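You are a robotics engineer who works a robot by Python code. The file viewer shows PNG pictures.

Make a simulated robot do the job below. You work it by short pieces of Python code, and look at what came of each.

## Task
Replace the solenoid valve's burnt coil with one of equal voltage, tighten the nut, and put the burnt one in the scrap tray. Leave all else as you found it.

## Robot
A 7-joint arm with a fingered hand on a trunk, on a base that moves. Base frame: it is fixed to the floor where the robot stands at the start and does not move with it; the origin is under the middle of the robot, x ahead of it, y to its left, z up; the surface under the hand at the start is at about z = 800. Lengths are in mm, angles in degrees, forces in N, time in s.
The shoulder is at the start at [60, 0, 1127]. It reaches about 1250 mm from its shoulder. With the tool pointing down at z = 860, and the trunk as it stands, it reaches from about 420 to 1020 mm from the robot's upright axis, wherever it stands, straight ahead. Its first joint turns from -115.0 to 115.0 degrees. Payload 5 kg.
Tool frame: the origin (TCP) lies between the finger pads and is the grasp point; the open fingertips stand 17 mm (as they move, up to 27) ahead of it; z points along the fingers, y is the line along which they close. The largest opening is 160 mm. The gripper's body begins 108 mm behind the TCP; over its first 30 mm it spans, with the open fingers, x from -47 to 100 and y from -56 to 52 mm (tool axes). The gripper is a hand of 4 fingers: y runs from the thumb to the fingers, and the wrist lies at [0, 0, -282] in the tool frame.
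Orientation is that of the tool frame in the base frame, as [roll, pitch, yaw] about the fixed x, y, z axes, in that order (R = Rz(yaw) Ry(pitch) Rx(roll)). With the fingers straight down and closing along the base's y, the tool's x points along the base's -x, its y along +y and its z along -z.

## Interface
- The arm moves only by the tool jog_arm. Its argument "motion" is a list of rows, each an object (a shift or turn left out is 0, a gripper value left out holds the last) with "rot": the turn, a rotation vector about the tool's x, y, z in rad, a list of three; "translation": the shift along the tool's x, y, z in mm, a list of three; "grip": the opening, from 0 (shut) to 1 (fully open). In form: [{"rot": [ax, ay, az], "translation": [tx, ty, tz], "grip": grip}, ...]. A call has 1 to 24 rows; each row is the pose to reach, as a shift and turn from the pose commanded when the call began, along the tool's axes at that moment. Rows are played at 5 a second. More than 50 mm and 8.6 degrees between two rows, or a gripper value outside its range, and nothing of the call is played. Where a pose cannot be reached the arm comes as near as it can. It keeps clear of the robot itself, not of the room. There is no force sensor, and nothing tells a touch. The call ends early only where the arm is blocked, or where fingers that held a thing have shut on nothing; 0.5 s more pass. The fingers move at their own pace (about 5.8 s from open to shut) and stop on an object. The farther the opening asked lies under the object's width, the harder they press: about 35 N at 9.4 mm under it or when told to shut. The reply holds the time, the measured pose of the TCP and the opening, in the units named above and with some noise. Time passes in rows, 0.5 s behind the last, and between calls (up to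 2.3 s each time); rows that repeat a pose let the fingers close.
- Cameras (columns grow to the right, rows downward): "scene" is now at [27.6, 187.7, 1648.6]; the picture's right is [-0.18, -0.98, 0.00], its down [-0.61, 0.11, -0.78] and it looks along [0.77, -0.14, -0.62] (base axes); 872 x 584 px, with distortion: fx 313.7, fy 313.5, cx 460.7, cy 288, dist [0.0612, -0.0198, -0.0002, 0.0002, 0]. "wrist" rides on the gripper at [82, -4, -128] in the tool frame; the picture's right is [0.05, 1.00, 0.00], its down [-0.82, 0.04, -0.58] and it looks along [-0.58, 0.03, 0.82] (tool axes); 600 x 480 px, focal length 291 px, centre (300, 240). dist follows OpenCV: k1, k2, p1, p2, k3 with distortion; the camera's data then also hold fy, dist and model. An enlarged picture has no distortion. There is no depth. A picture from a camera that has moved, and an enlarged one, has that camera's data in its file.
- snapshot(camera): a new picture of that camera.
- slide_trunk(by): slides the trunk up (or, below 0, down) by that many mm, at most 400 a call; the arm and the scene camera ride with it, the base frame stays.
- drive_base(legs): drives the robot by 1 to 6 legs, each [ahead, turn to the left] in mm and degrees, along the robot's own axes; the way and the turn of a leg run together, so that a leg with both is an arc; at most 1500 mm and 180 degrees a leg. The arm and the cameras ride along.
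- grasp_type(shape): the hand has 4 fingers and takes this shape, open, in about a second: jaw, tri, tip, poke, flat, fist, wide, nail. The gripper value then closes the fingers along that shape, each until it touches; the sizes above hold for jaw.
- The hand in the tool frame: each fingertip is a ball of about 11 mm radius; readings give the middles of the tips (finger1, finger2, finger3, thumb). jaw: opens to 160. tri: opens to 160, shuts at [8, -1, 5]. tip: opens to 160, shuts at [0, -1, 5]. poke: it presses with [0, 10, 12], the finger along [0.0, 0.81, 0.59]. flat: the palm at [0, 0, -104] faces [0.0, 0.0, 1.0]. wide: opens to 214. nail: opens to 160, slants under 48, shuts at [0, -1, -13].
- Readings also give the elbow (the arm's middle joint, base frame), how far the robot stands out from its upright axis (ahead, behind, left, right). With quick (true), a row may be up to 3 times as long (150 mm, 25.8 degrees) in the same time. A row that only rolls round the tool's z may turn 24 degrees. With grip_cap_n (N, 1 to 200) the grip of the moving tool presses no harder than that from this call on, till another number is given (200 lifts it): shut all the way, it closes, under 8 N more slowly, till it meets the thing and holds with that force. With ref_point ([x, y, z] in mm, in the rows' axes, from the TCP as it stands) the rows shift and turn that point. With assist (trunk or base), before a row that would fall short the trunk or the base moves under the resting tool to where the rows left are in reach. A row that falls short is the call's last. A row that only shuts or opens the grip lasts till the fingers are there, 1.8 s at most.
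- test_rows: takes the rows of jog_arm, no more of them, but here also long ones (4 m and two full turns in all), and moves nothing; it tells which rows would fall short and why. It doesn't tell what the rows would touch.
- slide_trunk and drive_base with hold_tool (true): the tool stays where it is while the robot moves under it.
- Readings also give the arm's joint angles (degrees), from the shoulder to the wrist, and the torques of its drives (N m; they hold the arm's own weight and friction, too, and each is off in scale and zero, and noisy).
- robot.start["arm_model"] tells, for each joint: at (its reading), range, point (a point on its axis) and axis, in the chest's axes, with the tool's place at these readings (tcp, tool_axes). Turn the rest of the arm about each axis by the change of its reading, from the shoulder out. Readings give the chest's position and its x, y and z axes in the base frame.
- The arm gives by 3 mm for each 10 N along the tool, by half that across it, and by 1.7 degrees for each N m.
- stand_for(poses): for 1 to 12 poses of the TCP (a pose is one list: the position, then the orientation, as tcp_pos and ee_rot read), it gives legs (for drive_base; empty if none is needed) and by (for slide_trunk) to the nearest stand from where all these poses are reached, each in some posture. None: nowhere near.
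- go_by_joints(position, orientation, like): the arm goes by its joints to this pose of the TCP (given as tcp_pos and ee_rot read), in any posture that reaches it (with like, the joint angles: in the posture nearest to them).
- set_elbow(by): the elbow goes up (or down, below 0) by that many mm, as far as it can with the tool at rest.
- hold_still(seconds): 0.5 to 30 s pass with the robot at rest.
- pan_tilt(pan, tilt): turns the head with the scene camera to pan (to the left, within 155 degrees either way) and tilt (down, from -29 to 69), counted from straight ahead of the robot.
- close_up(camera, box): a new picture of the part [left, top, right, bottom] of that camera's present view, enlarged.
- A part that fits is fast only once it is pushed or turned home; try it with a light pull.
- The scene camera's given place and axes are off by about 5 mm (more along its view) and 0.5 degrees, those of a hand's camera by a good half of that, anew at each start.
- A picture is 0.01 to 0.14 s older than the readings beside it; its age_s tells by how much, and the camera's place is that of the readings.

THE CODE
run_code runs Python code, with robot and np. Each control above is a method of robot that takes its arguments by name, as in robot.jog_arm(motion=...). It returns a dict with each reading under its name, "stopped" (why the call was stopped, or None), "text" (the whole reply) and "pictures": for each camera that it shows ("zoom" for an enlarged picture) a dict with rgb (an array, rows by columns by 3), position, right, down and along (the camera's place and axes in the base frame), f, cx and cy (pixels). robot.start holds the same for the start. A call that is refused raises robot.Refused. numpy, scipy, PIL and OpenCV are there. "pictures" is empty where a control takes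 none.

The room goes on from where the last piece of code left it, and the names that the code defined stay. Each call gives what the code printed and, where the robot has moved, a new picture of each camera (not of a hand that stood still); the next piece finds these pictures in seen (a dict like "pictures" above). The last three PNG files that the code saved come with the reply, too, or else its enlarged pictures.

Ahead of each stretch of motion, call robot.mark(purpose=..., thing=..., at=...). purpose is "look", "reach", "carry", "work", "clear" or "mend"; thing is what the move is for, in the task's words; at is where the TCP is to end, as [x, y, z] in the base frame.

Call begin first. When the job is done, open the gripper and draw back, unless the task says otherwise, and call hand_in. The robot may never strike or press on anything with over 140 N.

Request:
begin()

```text
The code runs in /workdir/runs/start0.
time: 0.0
tcp_pos: [691.9, -41.1, 1000.1]
ee_rot: [180.0, 0.0, 179.9]
width: 159.9
shape: jaw
fingertips: [[30.3, 90.6, 6.9], [0.5, 90.4, 7.0], [-29.9, 89.8, 7.0], [-0.8, -92.2, 4.7]]
joint angles: [21.4, 28.0, 22.7, 105.3, -13.7, 49.4, -82.1]
joint torques: [0.4, -39.6, 1.28, -13.81, 0.44, 0.6, 0.19]
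elbow: [316.4, -82.6, 1551.9]
trunk travel left (down, up): [-482.0, 508.0]
robot x, y, heading: [-2.7, 3.9, -0.3]
stands out: [751.0, 310.0, 350.0, 350.0]
chest position: [-0.0, -0.6, 1127.5]
chest axes: [[1.0, 0.0, -0.0001], [0.0, 1.0, 0.0], [0.0001, 0.0, 1.0]]
head pan, tilt: [-10.1, 38.5]
at 0 s; pictures: scene, wrist
```

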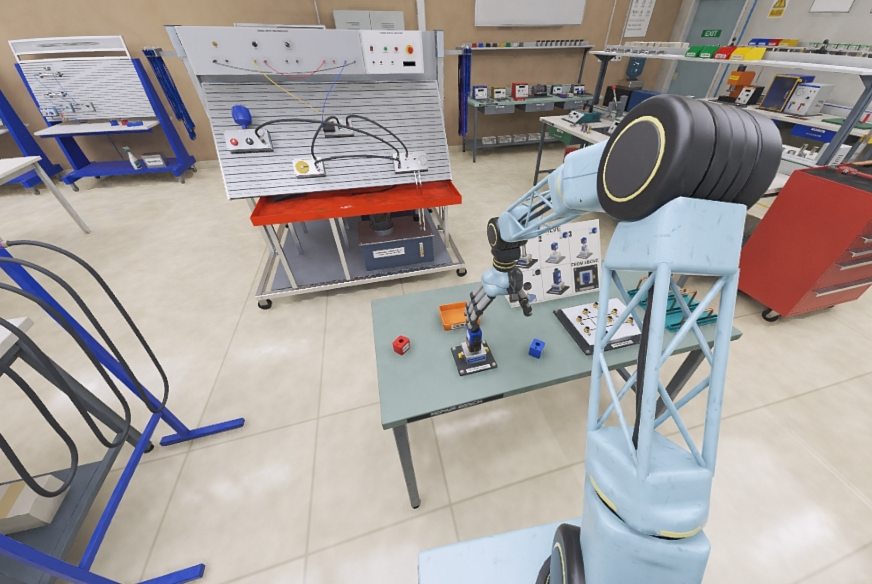

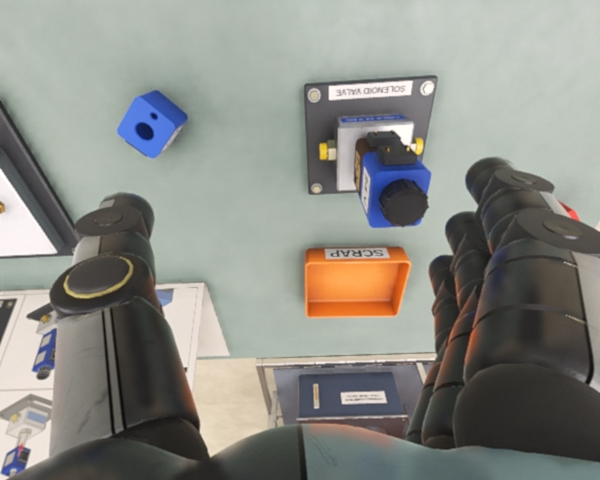

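```python
from PIL import Image
import json
print(robot.start.keys())
print(robot.start['arm_model'])
def zoom(cam,box,name):
    r=robot.close_up(camera=cam,box=box)
    p=r['pictures']['zoom']
    Image.fromarray(p['rgb']).save(name)
    return p
z1=zoom('scene',[495,210,615,310],'a.png')
z2=zoom('scene',[430,300,520,385],'b.png')
z3=zoom('wrist',[290,60,460,240],'c.png')
print({k:v for k,v in z1.items() if k!='rgb'},z1['rgb'].shape)
print({c:{k:v for k,v in p.items() if k!='rgb'} for c,p in robot.start['pictures'].items()})
```

```text
dict_keys(['stopped', 'text', 'time', 'tcp_pos', 'ee_rot', 'width', 'shape', 'fingertips', 'joint angles', 'joint torques', 'elbow', 'trunk travel left (down, up)', 'robot x, y, heading', 'stands out', 'chest position', 'chest axes', 'head pan, tilt', 'pictures', 'arm_model'])
{'at': [21.39, 27.97, 22.67, 105.29, -13.7, 49.41, -82.13], 'range': [[-112.0, 112.0], [-18.0, 155.0], [-147.0, 147.0], [2.0, 147.0], [-164.0, 164.0], [-115.0, 115.0], [-172.0, 172.0]], 'point': [[59.9, 0.0, -99.9], [59.9, 0.0, 0.1], [125.3, -25.7, 132.3], [316.7, -82.8, 422.3], [456.1, -73.8, 358.2], [691.9, -41.0, 154.5], [691.9, -40.9, 84.5]], 'axis': [[0.0001, 0.0, -1.0], [0.3647, 0.9311, 0.0001], [0.4367, -0.1711, 0.8832], [0.0195, 0.9833, 0.1808], [0.7524, 0.1046, -0.6504], [-0.137, 0.9906, 0.0009], [0.0002, 0.0009, -1.0]], 'slides': [False, False, False, False, False, False, False], 'tcp': [691.9, -40.7, -127.3], 'tool_axes': [[-1.0, 0.0, -0.0002], [0.0, 1.0, 0.0009], [0.0002, 0.0009, -1.0]]}
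{'position': array([  27.6,  187.7, 1648.6]), 'right': array([-0.1751, -0.9845,  0.    ]), 'down': array([-0.6131,  0.109 , -0.7824]), 'along': array([ 0.7703, -0.1371, -0.6227]), 'f': 1835.6, 'cx': -109.4, 'cy': 454.7, 'age_s': 0.056} (583, 872, 3)
{'scene': {'position': array([  27.6,  187.7, 1648.6]), 'right': array([-0.1751, -0.9845,  0.    ]), 'down': array([-0.6131,  0.109 , -0.7824]), 'along': array([ 0.7703, -0.1371, -0.6227]), 'f': 313.7, 'cx': 460.7, 'cy': 288.0, 'fy': 313.5, 'dist': array([ 0.0612, -0.0198, -0.0002,  0.0002,  0.    ]), 'model': 'radial', 'age_s': 0.056}, 'wrist': {'position': array([ 612.2,  -45.6, 1126.7]), 'right': array([-0.0523,  0.9987,  0.0012]), 'down': array([0.815 , 0.042 , 0.5779]), 'along': array([ 0.5771,  0.0311, -0.816 ]), 'f': 290.9, 'cx': 300.0, 'cy': 240.0, 'age_s': 0.039}}
at 0 s; pictures: a.png, b.png, c.png
```

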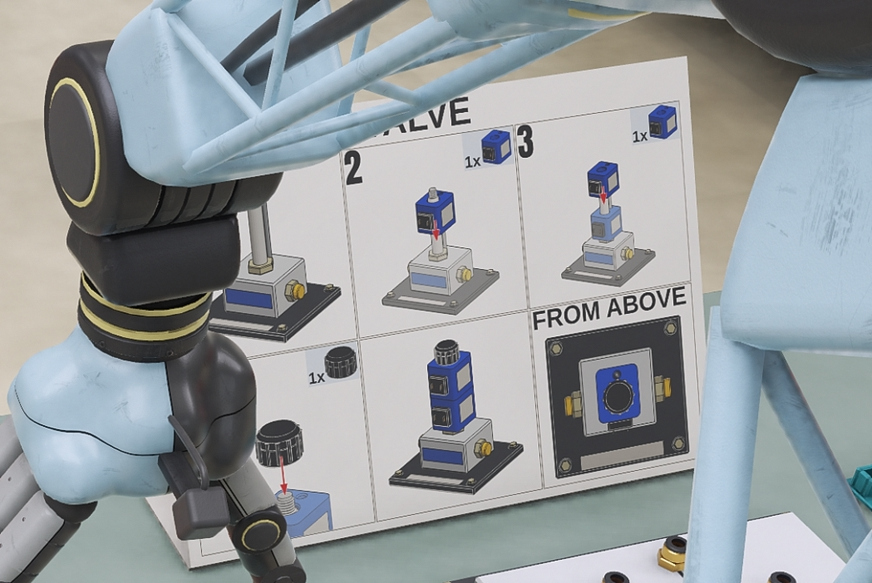

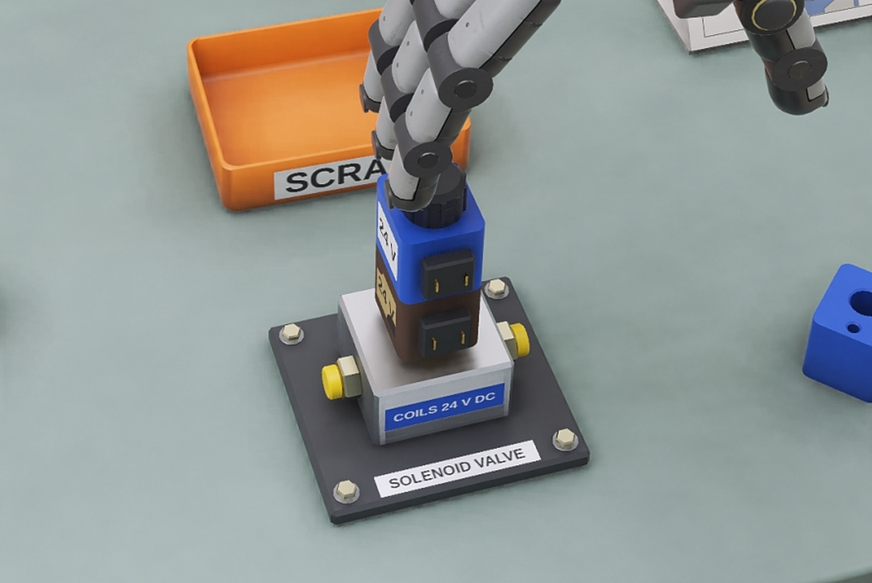

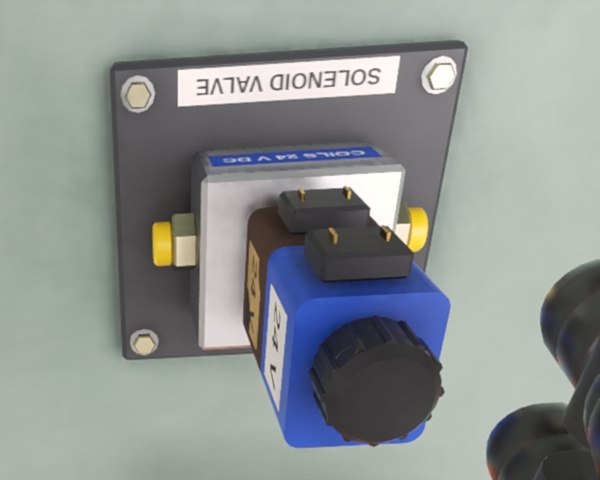

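```python
zr=zoom('scene',[383,330,421,360],'a.png')
zb=zoom('scene',[518,333,556,363],'b.png')
zb2=zoom('wrist',[105,80,205,170],'c.png')
```

```text
at 0 s; pictures: a.png, b.png, c.png
```

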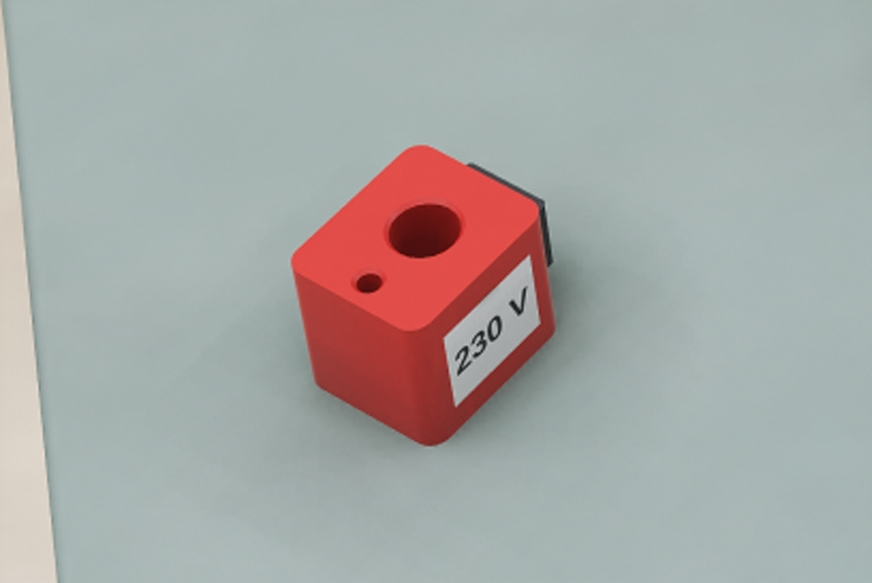

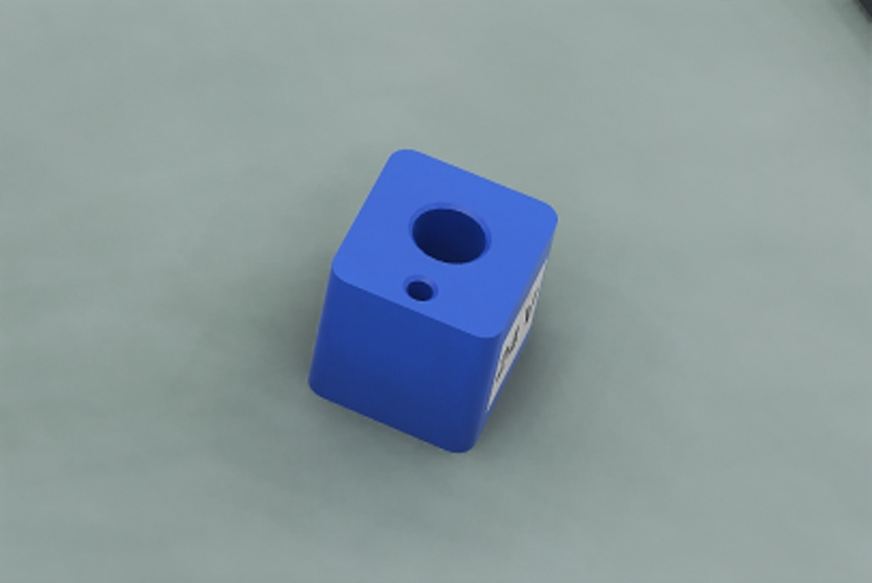

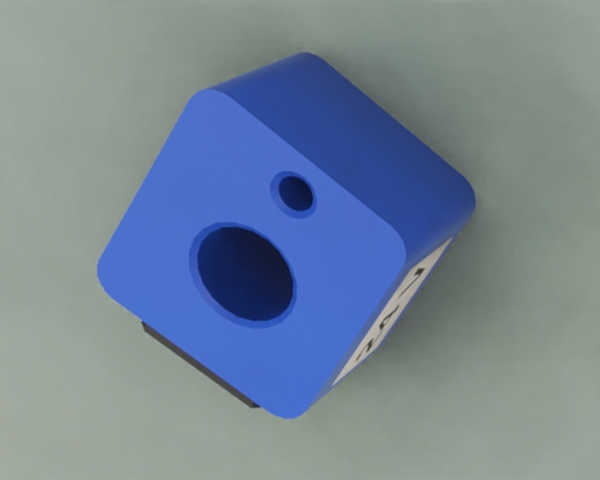

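```python
_=zoom('scene',[535,220,603,268],'a.png')
_=zoom('scene',[535,256,603,304],'b.png')
_=zoom('wrist',[0,280,130,480],'c.png')
```

```text
at 0 s; pictures: a.png, b.png, c.png
```

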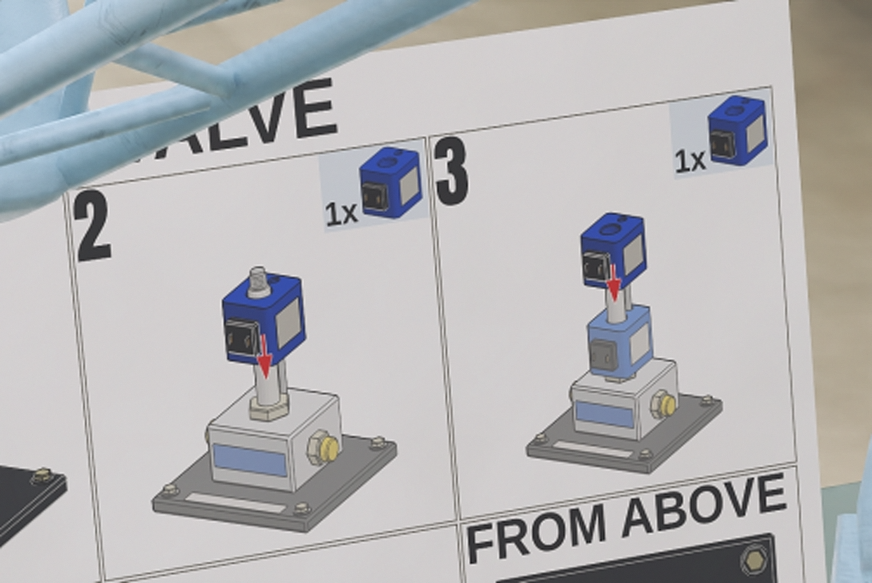

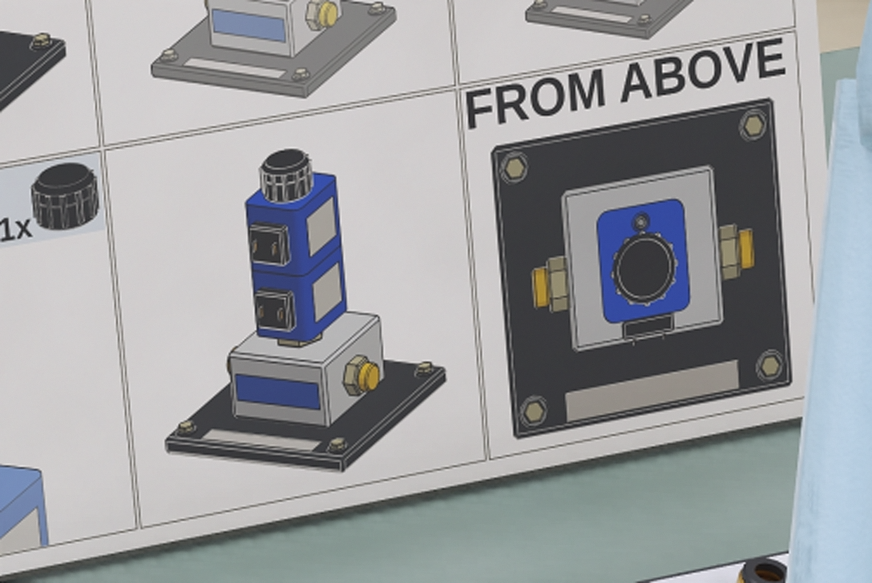

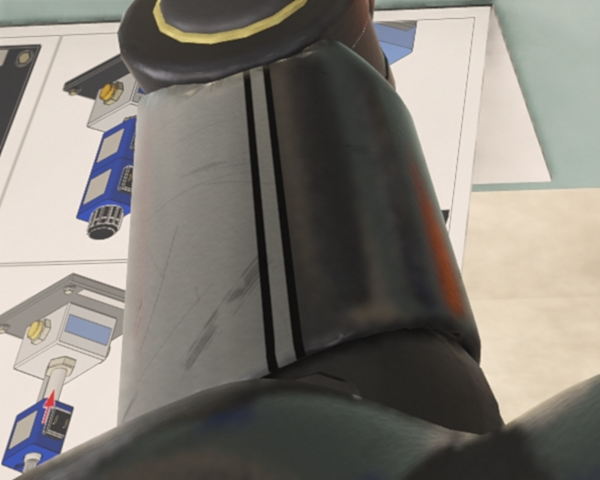

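```python
zs_v=zoom('scene',[445,322,505,380],'a.png')
zw_v=zoom('wrist',[345,125,445,235],'b.png')
zw_l=zoom('wrist',[145,110,205,160],'c.png')
for p in (zs_v,zw_v,zw_l): print({k:v for k,v in p.items() if k!='rgb'})
```

```text
{'position': array([  27.6,  187.7, 1648.6]), 'right': array([-0.1751, -0.9845,  0.    ]), 'down': array([-0.6131,  0.109 , -0.7824]), 'along': array([ 0.7703, -0.1371, -0.6227]), 'f': 3172.3, 'cx': 291.6, 'cy': -343.1, 'age_s': 0.056}
{'position': array([ 612.2,  -45.6, 1126.7]), 'right': array([-0.0523,  0.9987,  0.0012]), 'down': array([0.815 , 0.042 , 0.5779]), 'along': array([ 0.5771,  0.0311, -0.816 ]), 'f': 1269.5, 'cx': -114.5, 'cy': 501.8, 'age_s': 0.039}
{'position': array([ 612.2,  -45.6, 1126.7]), 'right': array([-0.0523,  0.9987,  0.0012]), 'down': array([0.815 , 0.042 , 0.5779]), 'along': array([ 0.5771,  0.0311, -0.816 ]), 'f': 2793.0, 'cx': 1500.0, 'cy': 1248.0, 'age_s': 0.039}
at 0 s; pictures: a.png, b.png, c.png
```

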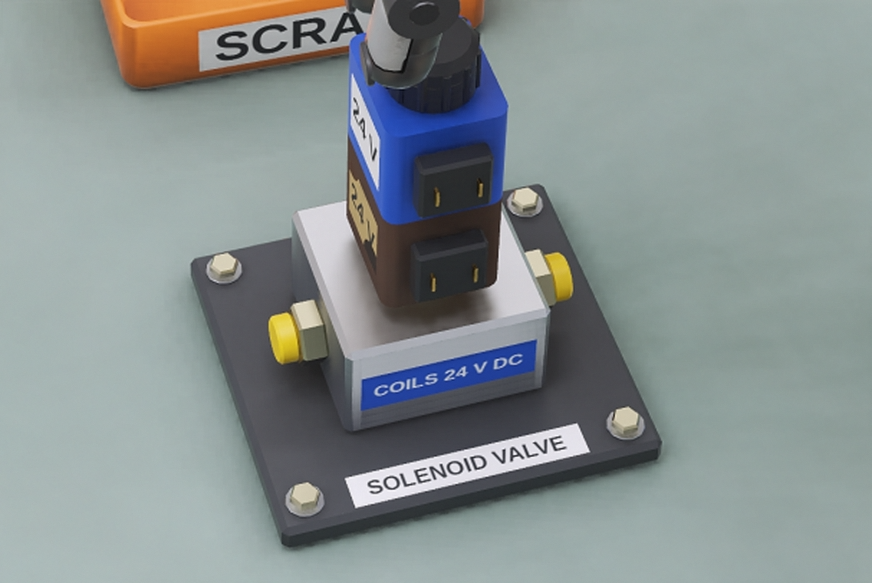

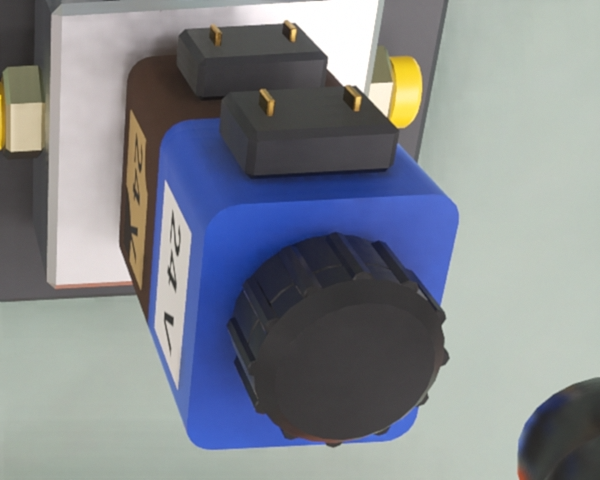

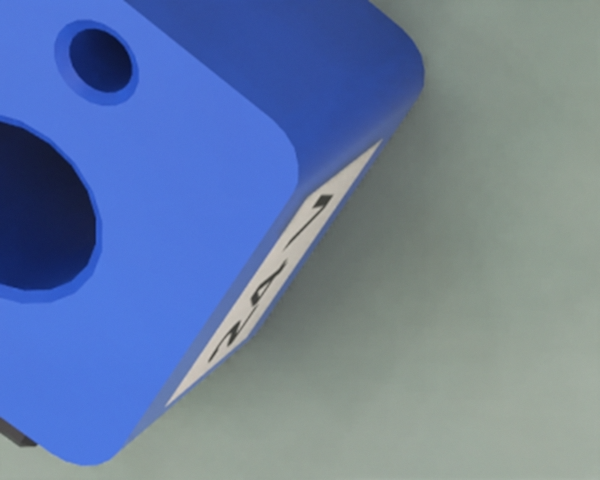

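```python
import cv2
from scipy.spatial.transform import Rotation as Rot
np.set_printoptions(precision=2,suppress=True)
def ray(p,uv):
    if 'dist' in p:
        K=np.array([[p['f'],0,p['cx']],[0,p['fy'],p['cy']],[0,0,1]])
        x,y=cv2.undistortPoints(np.array([[uv]],float),K,np.array(p['dist']))[0,0]
    else:
        x=(uv[0]-p['cx'])/p['f'];y=(uv[1]-p['cy'])/p['f']
    d=np.array(p['along'])+x*np.array(p['right'])+y*np.array(p['down'])
    return np.array(p['position'],float),d/np.linalg.norm(d)
def onz(p,uv,z):
    o,d=ray(p,uv);return o+d*(z-o[2])/d[2]
def tri(*obs):
    A=np.zeros((3,3));b=np.zeros(3);rs=[ray(p,uv) for p,uv in obs]
    for o,d in rs:
        M=np.eye(3)-np.outer(d,d);A+=M;b+=M@o
    X=np.linalg.solve(A,b)
    return X,[round(float(np.linalg.norm(np.cross(X-o,d))),2) for o,d in rs]
def proj(p,X):
    X=np.atleast_2d(X)-np.array(p['position'])
    z=X@np.array(p['along']);x=X@np.array(p['right'])/z;y=X@np.array(p['down'])/z
    if 'dist' in p:
        k=p['dist'];r2=x*x+y*y;s=1+k[0]*r2+k[1]*r2*r2;x=x*s;y=y*s
    return np.c_[p['cx']+p['f']*x,p['cy']+p['f']*y]
print('FR',tri((zs_v,(625,419)),(z3,(138,94))))
print('FL',tri((zs_v,(304,496)),(z3,(440,75))))
print('BR',tri((zs_v,(525,198)),(z3,(144,343))))
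print('pinR',tri((zs_v,(481,188)),(zw_v,(267,98))))
print('pinL',tri((zs_v,(437,197)),(zw_v,(353,94))))
print('pinR low',tri((zs_v,(476,275)),(zw_v,(215,32))))
print('pinL low',tri((zs_v,(433,284)),(zw_v,(290,28))))
print('blue bore',tri((zb,(450,233)),(zb2,(243,275))))
print('blue pin',tri((zb,(420,288)),(zb2,(293,194))))
```

```text
FR (array([659.53, -32.02, 804.44]), [4.18, 4.18])
FL (array([645.75,  77.33, 809.74]), [4.54, 4.54])
BR (array([757.57, -21.4 , 808.34]), [4.94, 4.94])
pinR (array([672.29,  17.69, 915.06]), [5.12, 5.12])
pinL (array([670.68,  31.67, 915.65]), [5.03, 5.03])
pinR low (array([673.05,  17.86, 873.28]), [5.18, 5.18])
pinL low (array([671.26,  31.97, 874.19]), [5.12, 5.12])
blue bore (array([ 703.27, -203.3 ,  815.53]), [1.1, 1.1])
blue pin (array([ 687.18, -189.37,  817.54]), [1.32, 1.32])
at 0 s; pictures: none, as the robot has not moved
```

```python
def onaxis(p,uv,xy):
    o,d=ray(p,uv);t=np.dot(np.array(xy)-o[:2],d[:2])/np.dot(d[:2],d[:2]);X=o+t*d
    return X,np.linalg.norm(X[:2]-xy)
# scene: plate
for uv in [(283,547),(660,460)]: print('plate bottom',onz(zs_v,uv,800))
P=onz(zs_v,(283,547),800);print('plate top',onaxis(zs_v,(282,534),P[:2]))
for zbolt in (812,):
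    S=np.array([onz(zs_v,uv,zbolt) for uv in [(625,417),(304,494),(224,263),(525,196)]]);print(S,S.mean(0))
    W=np.array([onz(z3,uv,zbolt) for uv in [(138,95),(441,76),(144,344)]]);print(W,(W[1]+W[2])/2)
    c=(W[1]+W[2])/2
    print('nut top wrist',onaxis(zw_v,(349,365),c[:2]))
    print('nut top scene',onaxis(zs_v,(437,38),S.mean(0)[:2]))
# blue coil
for p,b,t in [(zb,(460,452),(487,338)),(zb2,(474,195),(405,245)),(zb2,(305,52),(210,88))]:
    B=onz(p,b,800);print(B,onaxis(p,t,B[:2]))
for p,a,b in [(zb,(450,233),(420,288)),(zb2,(243,275),(293,194))]:
    A=onz(p,a,840);B=onz(p,b,840);print(A,B,np.linalg.norm(A-B),np.degrees(np.arctan2(*(B-A)[1::-1])))
w0=robot.start['pictures']['wrist'];s0=robot.start['pictures']['scene']
for uv in [(305,262),(411,260),(397,316),(307,317)]: print('tray',onz(w0,uv,825))
zt=zoom('scene',[360,260,760,440],'a.png')
```

```text
plate bottom [630.88  83.07 800.  ]
plate bottom [642.52 -43.72 800.  ]
plate top (array([630.93,  83.37, 806.77]), np.float64(0.3054749852315701))
[[652.33 -33.75 812.  ]
 [640.89  74.51 812.  ]
 [739.29  84.46 812.  ]
 [750.79 -23.77 812.  ]] [695.83  25.36 812.  ]
[[660.74 -28.71 812.  ]
 [648.76  80.74 812.  ]
 [760.16 -18.02 812.  ]] [704.46  31.36 812.  ]
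nut top wrist (array([704.56,  31.24, 954.27]), np.float64(0.150083419186682))
nut top scene (array([695.41,  23.68, 953.56]), np.float64(1.7301936270653815))
[ 654.39 -190.49  800.  ] (array([ 654.42, -190.44,  839.01]), np.float64(0.05888550405988287))
[ 689.61 -160.21  800.  ] (array([ 689.51, -160.27,  838.82]), np.float64(0.11264408172116427))
[ 665.56 -187.73  800.  ] (array([ 665.45, -187.77,  839.44]), np.float64(0.11739027886014282))
[ 683.88 -192.99  840.  ] [ 669.8  -180.59  840.  ] 18.763191210633117 138.65053944632825
[ 695.92 -189.77  840.  ] [ 681.6  -177.58  840.  ] 18.796634675727976 139.5940803582152
tray [861.38 -25.5  825.  ]
tray [850.65 115.81 825.  ]
tray [962.91 124.67 825.  ]
tray [972.4  -15.45 825.  ]
at 0 s; pictures: a.png
```

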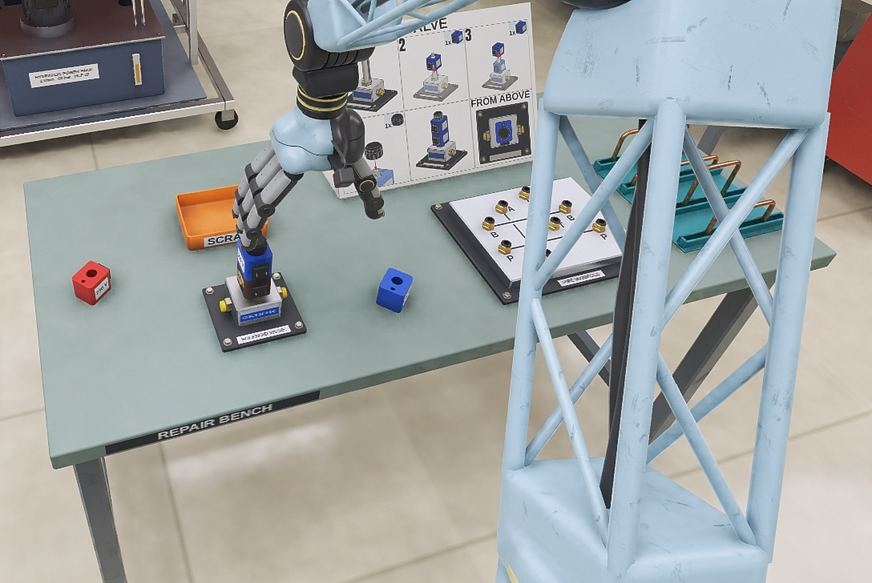

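```python
def Rof(e): return Rot.from_euler('xyz',e,degrees=True).as_matrix()
def Rpsi(psi): return Rof([180,0,180+psi])
def camR(p): return np.c_[p['right'],p['down'],p['along']]
rs=[robot.snapshot(camera='wrist') for i in range(5)]
print(rs[0].keys())
for r in rs:
    p=r['pictures']['wrist']
    print(r.get('tcp_pos'),r.get('ee_rot'),p['position'],p['along']*100,r.get('joint torques'))
cmdP=np.array([691.9,-41.0,1000.0]);cmdR=Rpsi(0);cmdG=1.0
def mkrows(poses):
    rows=[]
    for P,R,g in poses:
        row={'translation':[float(v) for v in cmdR.T@(np.array(P)-cmdP)],'rot':[float(v) for v in Rot.from_matrix(cmdR.T@R).as_rotvec()]}
        if g is not None: row['grip']=float(g)
        rows.append(row)
    return rows
poses=[(cmdP+(np.array([704,31,1000])-cmdP)*t,Rpsi(-240*t),None) for t in np.linspace(0,1,7)[1:]]
poses+=[([704,31,960],Rpsi(a),None) for a in range(-240,91,30)]
print(robot.test_rows(motion=mkrows(poses))['text'])
```

```text
dict_keys(['stopped', 'text', 'taken', 'pictures'])
None None [ 612.2  -45.6 1126.7] [ 57.71   3.11 -81.6 ] None
None None [ 612.2  -45.6 1126.7] [ 57.71   3.11 -81.6 ] None
None None [ 612.2  -45.6 1126.7] [ 57.71   3.11 -81.6 ] None
None None [ 612.2  -45.6 1126.7] [ 57.71   3.11 -81.6 ] None
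None None [ 612.2  -45.6 1126.7] [ 57.71   3.11 -81.6 ] None
would fall short: row 5, 6, 8 (row 5: joint 7 at its end (1 is at the shoulder); short by 2.0 mm and 19.0 degrees; another posture of the arm reaches the last pose; with assist the robot looks for a place from which the rows are in reach)
fingertips at the last pose, as now bent (base frame): [[614.0, 1.0, 953.0], [614.0, 31.0, 953.0], [614.0, 61.0, 953.0], [796.0, 31.0, 956.0]]
at 0 s; pictures: scene, wrist
```

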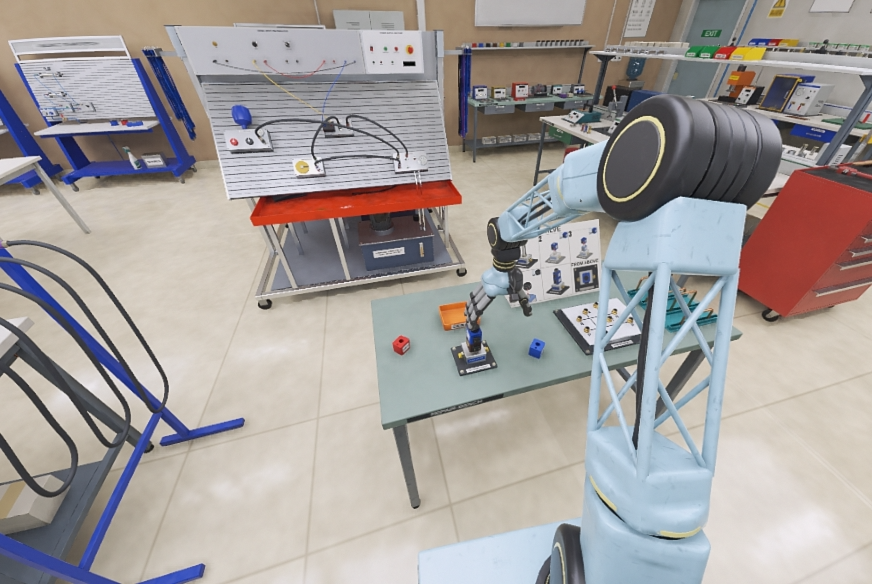

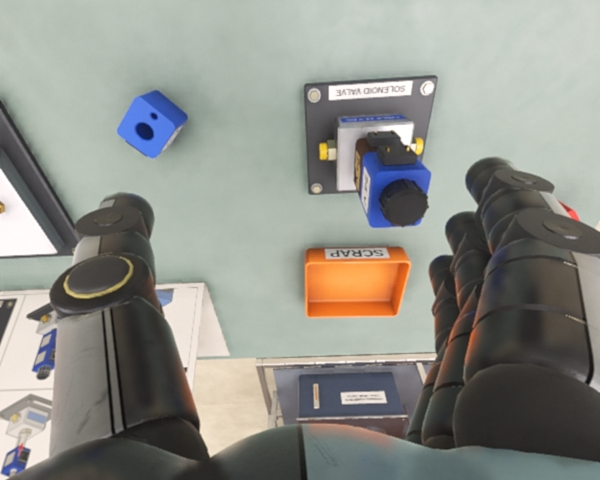

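```python
def mkrows(poses):
    rows=[];prev=np.zeros(3)
    for P,R,g in poses:
        rv=Rot.from_matrix(cmdR.T@R).as_rotvec();a=np.linalg.norm(rv)
        u=rv/a if a>1e-6 else np.array([0,0,1.])
        rv=min([u*(a+2*np.pi*k) for k in (-2,-1,0,1)],key=lambda v:np.linalg.norm(v-prev));prev=rv
        row={'translation':[float(v) for v in cmdR.T@(np.array(P)-cmdP)],'rot':[float(v) for v in rv]}
        if g is not None: row['grip']=float(g)
        rows.append(row)
    return rows
for end in (-220,-240):
    poses=[(cmdP+(np.array([704,31,1000])-cmdP)*t,Rpsi(end*t),None) for t in np.linspace(0,1,7)[1:]]
    poses+=[([704,31,960],Rpsi(a),None) for a in np.linspace(end,90,12)]
    r=robot.test_rows(motion=mkrows(poses));print(r)
```

```text
{'stopped': None, 'text': 'every row is in reach\nfingertips at the last pose, as now bent (base frame): [[614.0, 1.0, 953.0], [614.0, 31.0, 953.0], [614.0, 61.0, 953.0], [796.0, 31.0, 956.0]]', 'every row is in reach': '', 'fingertips at the last pose, as now bent (base frame)': [[614.0, 1.0, 953.0], [614.0, 31.0, 953.0], [614.0, 61.0, 953.0], [796.0, 31.0, 956.0]], 'pictures': {}}
{'stopped': None, 'text': 'every row is in reach\nfingertips at the last pose, as now bent (base frame): [[614.0, 1.0, 953.0], [614.0, 31.0, 953.0], [614.0, 61.0, 953.0], [796.0, 31.0, 956.0]]', 'every row is in reach': '', 'fingertips at the last pose, as now bent (base frame)': [[614.0, 1.0, 953.0], [614.0, 31.0, 953.0], [614.0, 61.0, 953.0], [796.0, 31.0, 956.0]], 'pictures': {}}
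at 0 s; pictures: scene, wrist
```

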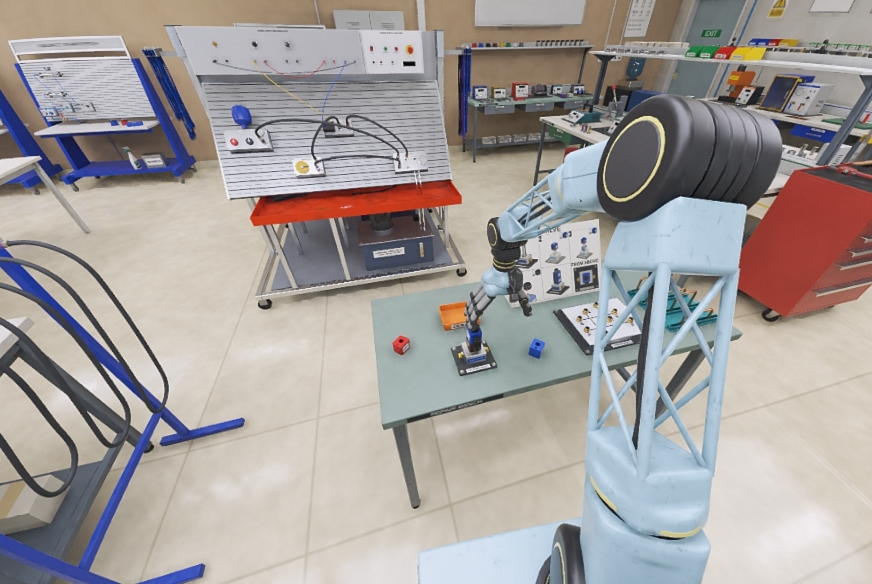

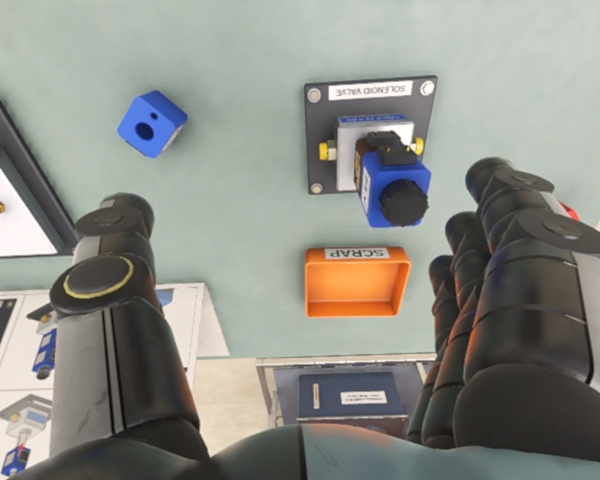

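```python
import time
def mosaic(x0,y0,nx,ny,s=4):
    w,h=600//s,480//s
    img=np.zeros((480*ny,600*nx,3),np.uint8);p0=None
    for j in range(ny):
        for i in range(nx):
            p=robot.close_up(camera='wrist',box=[x0+i*w,y0+j*h,x0+(i+1)*w,y0+(j+1)*h])['pictures']['zoom']
            if p0 is None:p0=dict(p)
            assert abs(p['cx']+600*i-p0['cx'])<.3 and abs(p['cy']+480*j-p0['cy'])<.3
            img[480*j:480*j+480,600*i:600*i+600]=p['rgb']
    p0['rgb']=img
    return p0
t=time.time()
V={}
V[0]=mosaic(0,0,4,3);V[0]['tcp']=np.array(robot.start['tcp_pos']);V[0]['R']=Rof(robot.start['ee_rot'])
print(time.time()-t,{k:v for k,v in V[0].items() if k!='rgb'})
Image.fromarray(V[0]['rgb'][250:1350,1100:1900]).save('a.png')
```

```text
6.9369494915008545 {'position': array([ 612.2,  -45.6, 1126.7]), 'right': array([-0.05,  1.  ,  0.  ]), 'down': array([0.81, 0.04, 0.58]), 'along': array([ 0.58,  0.03, -0.82]), 'f': 1163.7, 'cx': 1200.0, 'cy': 960.0, 'age_s': 0.039, 'tcp': array([ 691.9,  -41.1, 1000.1]), 'R': array([[-1.,  0.,  0.],
       [ 0.,  1.,  0.],
       [-0.,  0., -1.]])}
at 0 s; pictures: a.png
```

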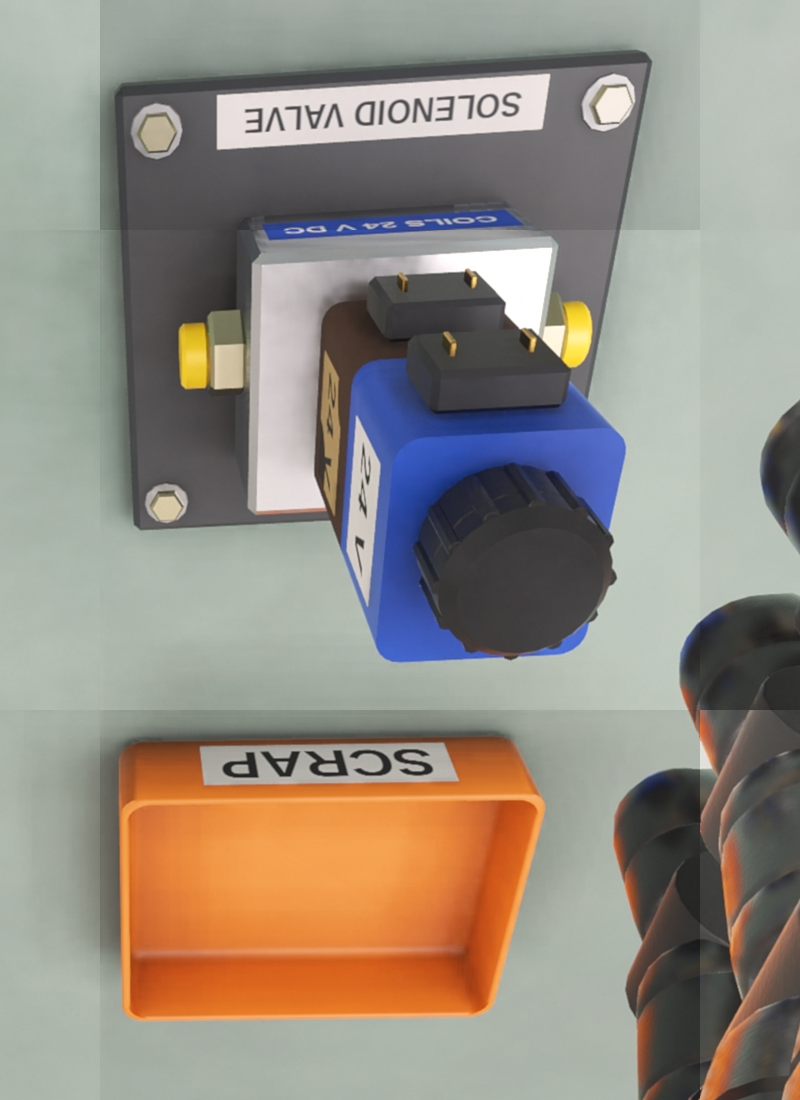

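```python
cmdPsi=0.0
last=None
def show(r):
    for k in ('stopped','time','tcp_pos','ee_rot','width','fingertips','joint angles','joint torques','chest position'): print(k,r.get(k))
def play(poses,quiet=False,**kw):
    """poses: (P,psi,opening mm or None)"""
    global cmdP,cmdR,cmdPsi,last
    r=robot.jog_arm(motion=mkrows([(P,Rpsi(a),None if g is None else g/160) for P,a,g in poses]),**kw)
    cmdP=np.array(poses[-1][0],float);cmdPsi=poses[-1][1];cmdR=Rpsi(cmdPsi);last=r
    if not quiet or r['stopped']: show(r)
    if r['stopped']: print(r['text']);raise RuntimeError('stopped')
    return r
def view(x0=0,y0=0,nx=4,ny=3,s=4):
    v=mosaic(x0,y0,nx,ny,s);v['tcp']=np.array(last['tcp_pos']);v['R']=Rof(last['ee_rot']);v['cmdP']=cmdP.copy();v['cmdR']=cmdR.copy();v['tips']=last['fingertips'];v['q']=last['joint angles'];return v
robot.mark(purpose='reach',thing='nut',at=[704,31,1000])
r=robot.grasp_type(shape='tip');show(r)
P0=cmdP.copy();P1=np.array([704,31,1000.])
ts=np.linspace(0,1,11)[1:]
r=play([(P0+(P1-P0)*(3*t*t-2*t**3),-84*t,160-55*t) for t in ts])
V[1]=view()
Image.fromarray(V[1]['rgb']).resize((1200,720)).save('a.png')
```

```text
stopped None
time 0.9
tcp_pos [691.9, -41.0, 1000.1]
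ee_rot [179.9, 0.0, 179.9]
width 159.9
fingertips [[29.9, 124.1, -14.4], [0.5, 90.4, 7.0], [-30.0, 123.4, -14.1], [0.0, -92.9, 4.6]]
joint angles [21.4, 28.0, 22.7, 105.3, -13.7, 49.4, -82.1]
joint torques [-1.18, -39.3, 1.3, -13.8, 0.38, 0.61, 0.29]
chest position [-0.0, -0.6, 1127.5]
stopped None
time 3.5
tcp_pos [704.8, 30.3, 998.8]
ee_rot [-179.8, -0.1, 95.7]
width 107.9
fingertips [[29.8, 122.1, -13.2], [0.8, 63.5, 6.1], [-30.1, 122.3, -13.5], [0.6, -67.7, 4.5]]
joint angles [0.3, 27.6, 3.9, 103.4, -2.3, 49.3, -1.1]
joint torques [-1.04, -41.74, -2.02, -13.82, 0.2, 0.47, 0.15]
chest position [0.1, -0.6, 1127.5]
at 3 s; pictures: scene, wrist, a.png
```

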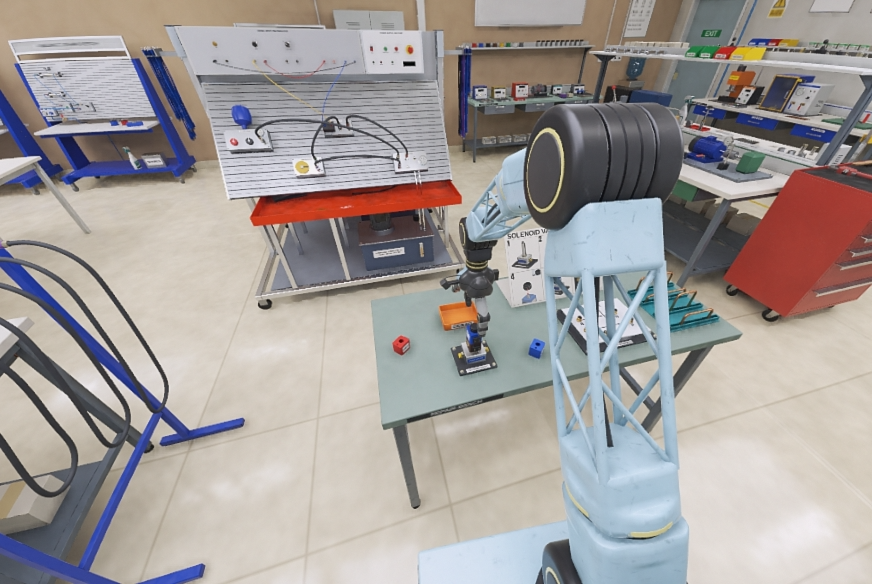

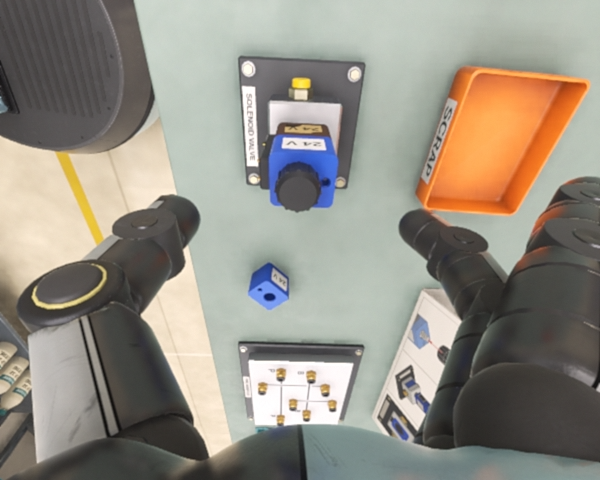

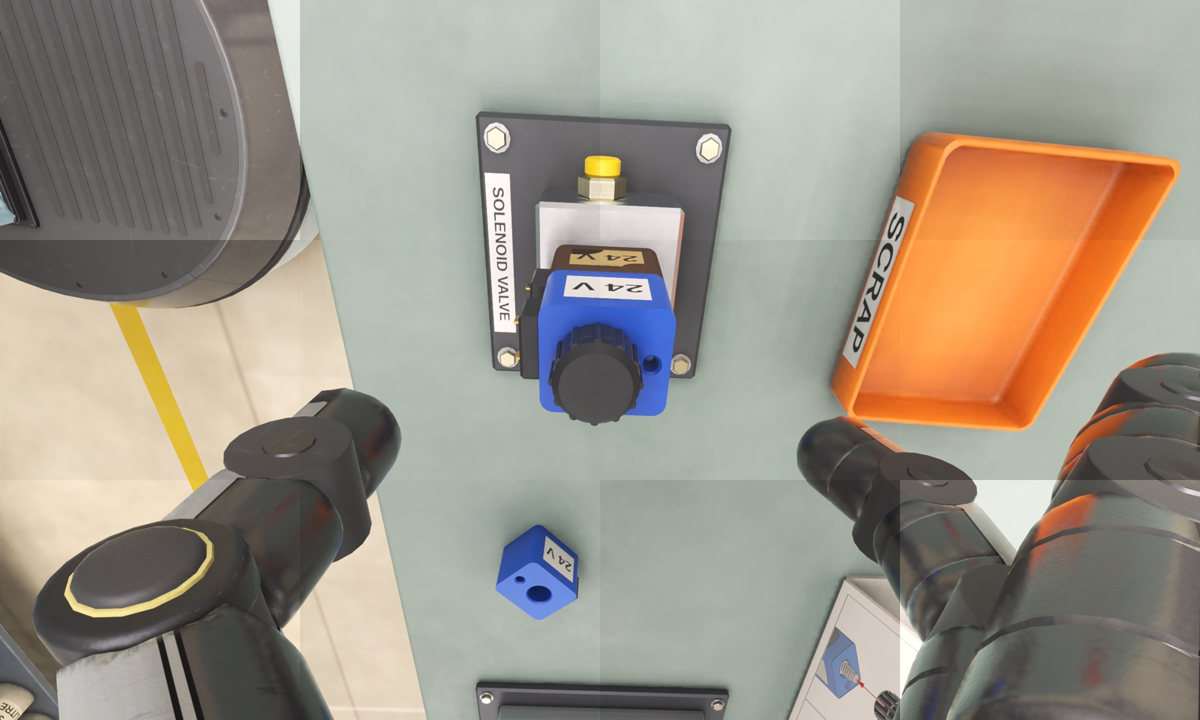

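```python
zg=zoom('scene',[500,225,560,310],'c.png')
zs1=zoom('scene',[445,315,505,380],'b.png')
robot.mark(purpose='reach',thing='nut',at=[704,31,1000])
ts=np.linspace(0,1,9)[1:]
r=play([(P1,-84+(-234+84)*t,105-45*t) for t in ts])
V[2]=view()
Image.fromarray(V[2]['rgb']).resize((1200,720)).save('a.png')
for k in V: print(k,V[k]['R'].T@(V[k]['position']-V[k]['tcp']),(V[k]['R'].T@camR(V[k])).ravel()*100)
```

```text
stopped None
time 5.6
tcp_pos [704.6, 30.5, 999.1]
ee_rot [-179.9, 0.2, -54.1]
width 61.0
fingertips [[29.6, 120.6, -11.9], [0.7, 39.2, 5.5], [-28.9, 120.7, -11.6], [0.6, -44.5, 4.3]]
joint angles [-26.1, 30.6, -30.8, 103.5, 19.8, 51.3, 130.5]
joint torques [-0.57, -40.28, -7.21, -13.62, 0.26, 0.63, 0.32]
chest position [-0.1, -0.6, 1127.5]
0 [  79.69   -4.64 -126.6 ] [  5.4  -81.49 -57.7   99.86   4.34   3.21  -0.12 -57.79  81.6 ]
1 [  82.52   -4.39 -126.84] [  5.17 -81.58 -57.61  99.87   4.27   2.91   0.08 -57.68  81.69]
2 [  81.54   -4.33 -126.38] [  5.06 -81.46 -57.77  99.88   4.14   2.9    0.02 -57.85  81.58]
at 6 s; pictures: scene, wrist, c.png, b.png, a.png
```

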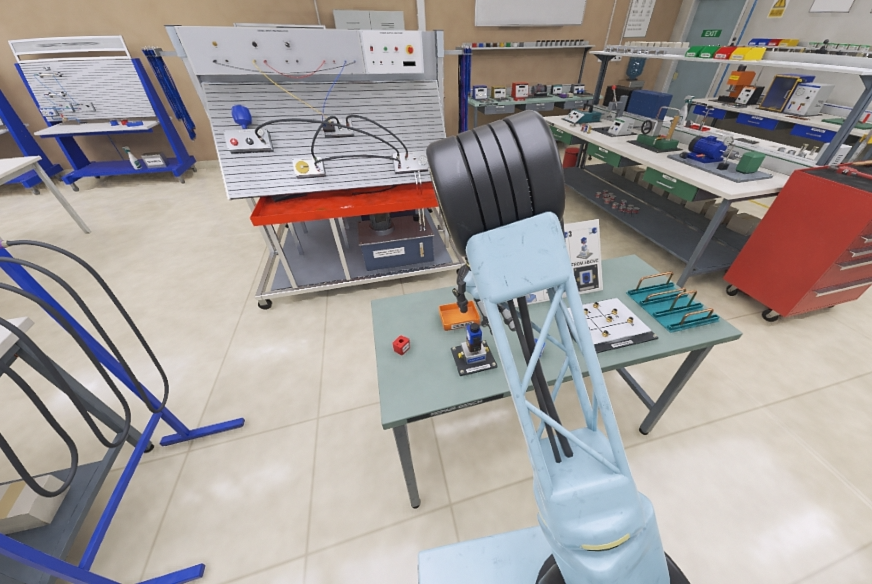

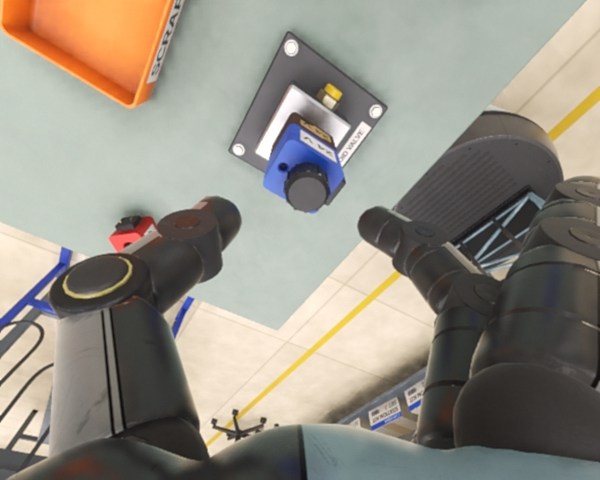

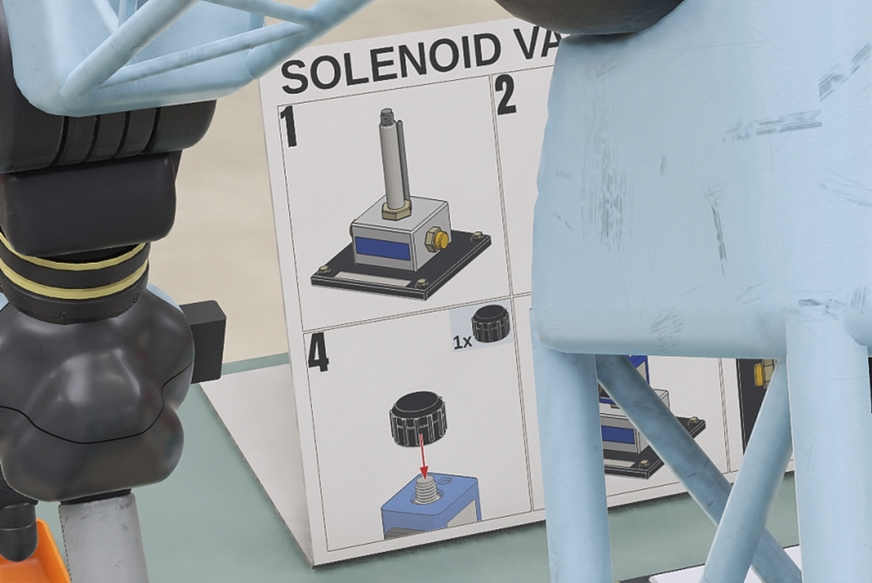

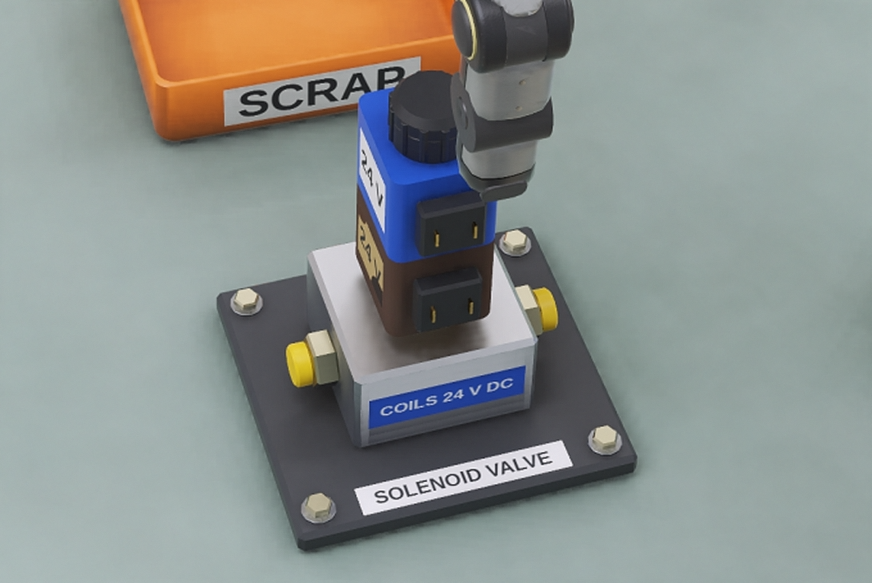

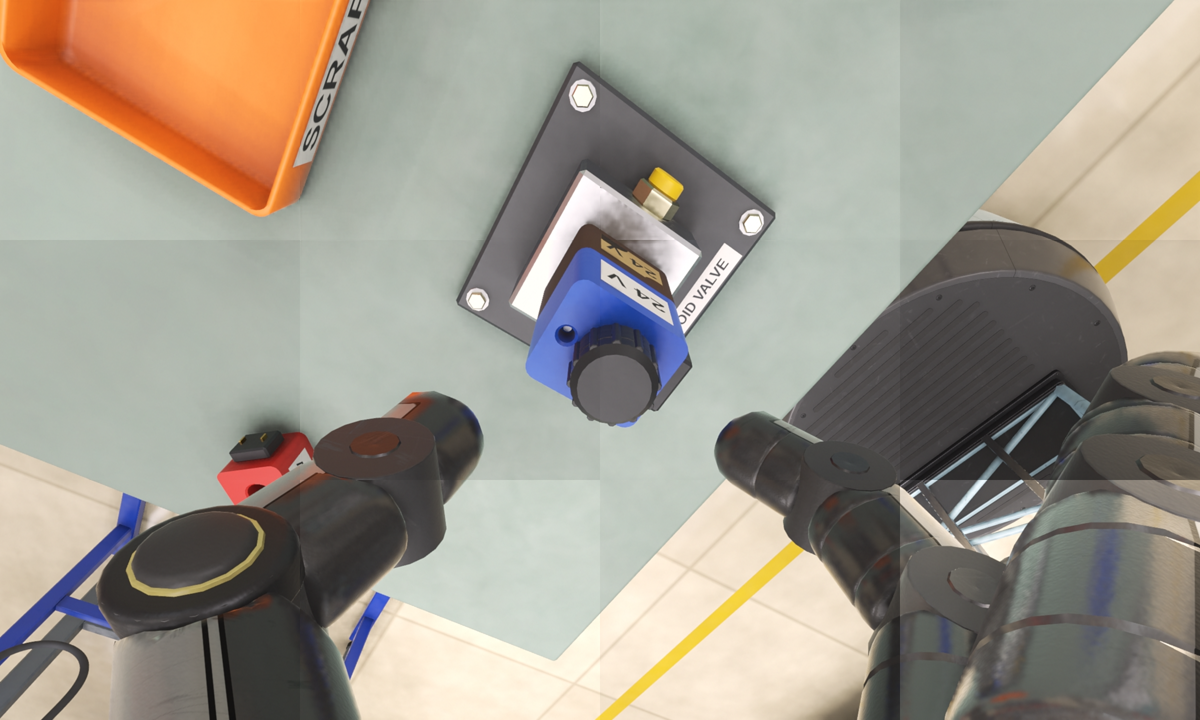

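```python
Image.fromarray(V[1]['rgb'][200:900,900:1500]).resize((1200,1400),Image.BICUBIC).save('a.png')
Image.fromarray(V[2]['rgb'][100:900,900:1600]).resize((1050,1200),Image.BICUBIC).save('b.png')
```

```text
at 6 s; pictures: a.png, b.png
```

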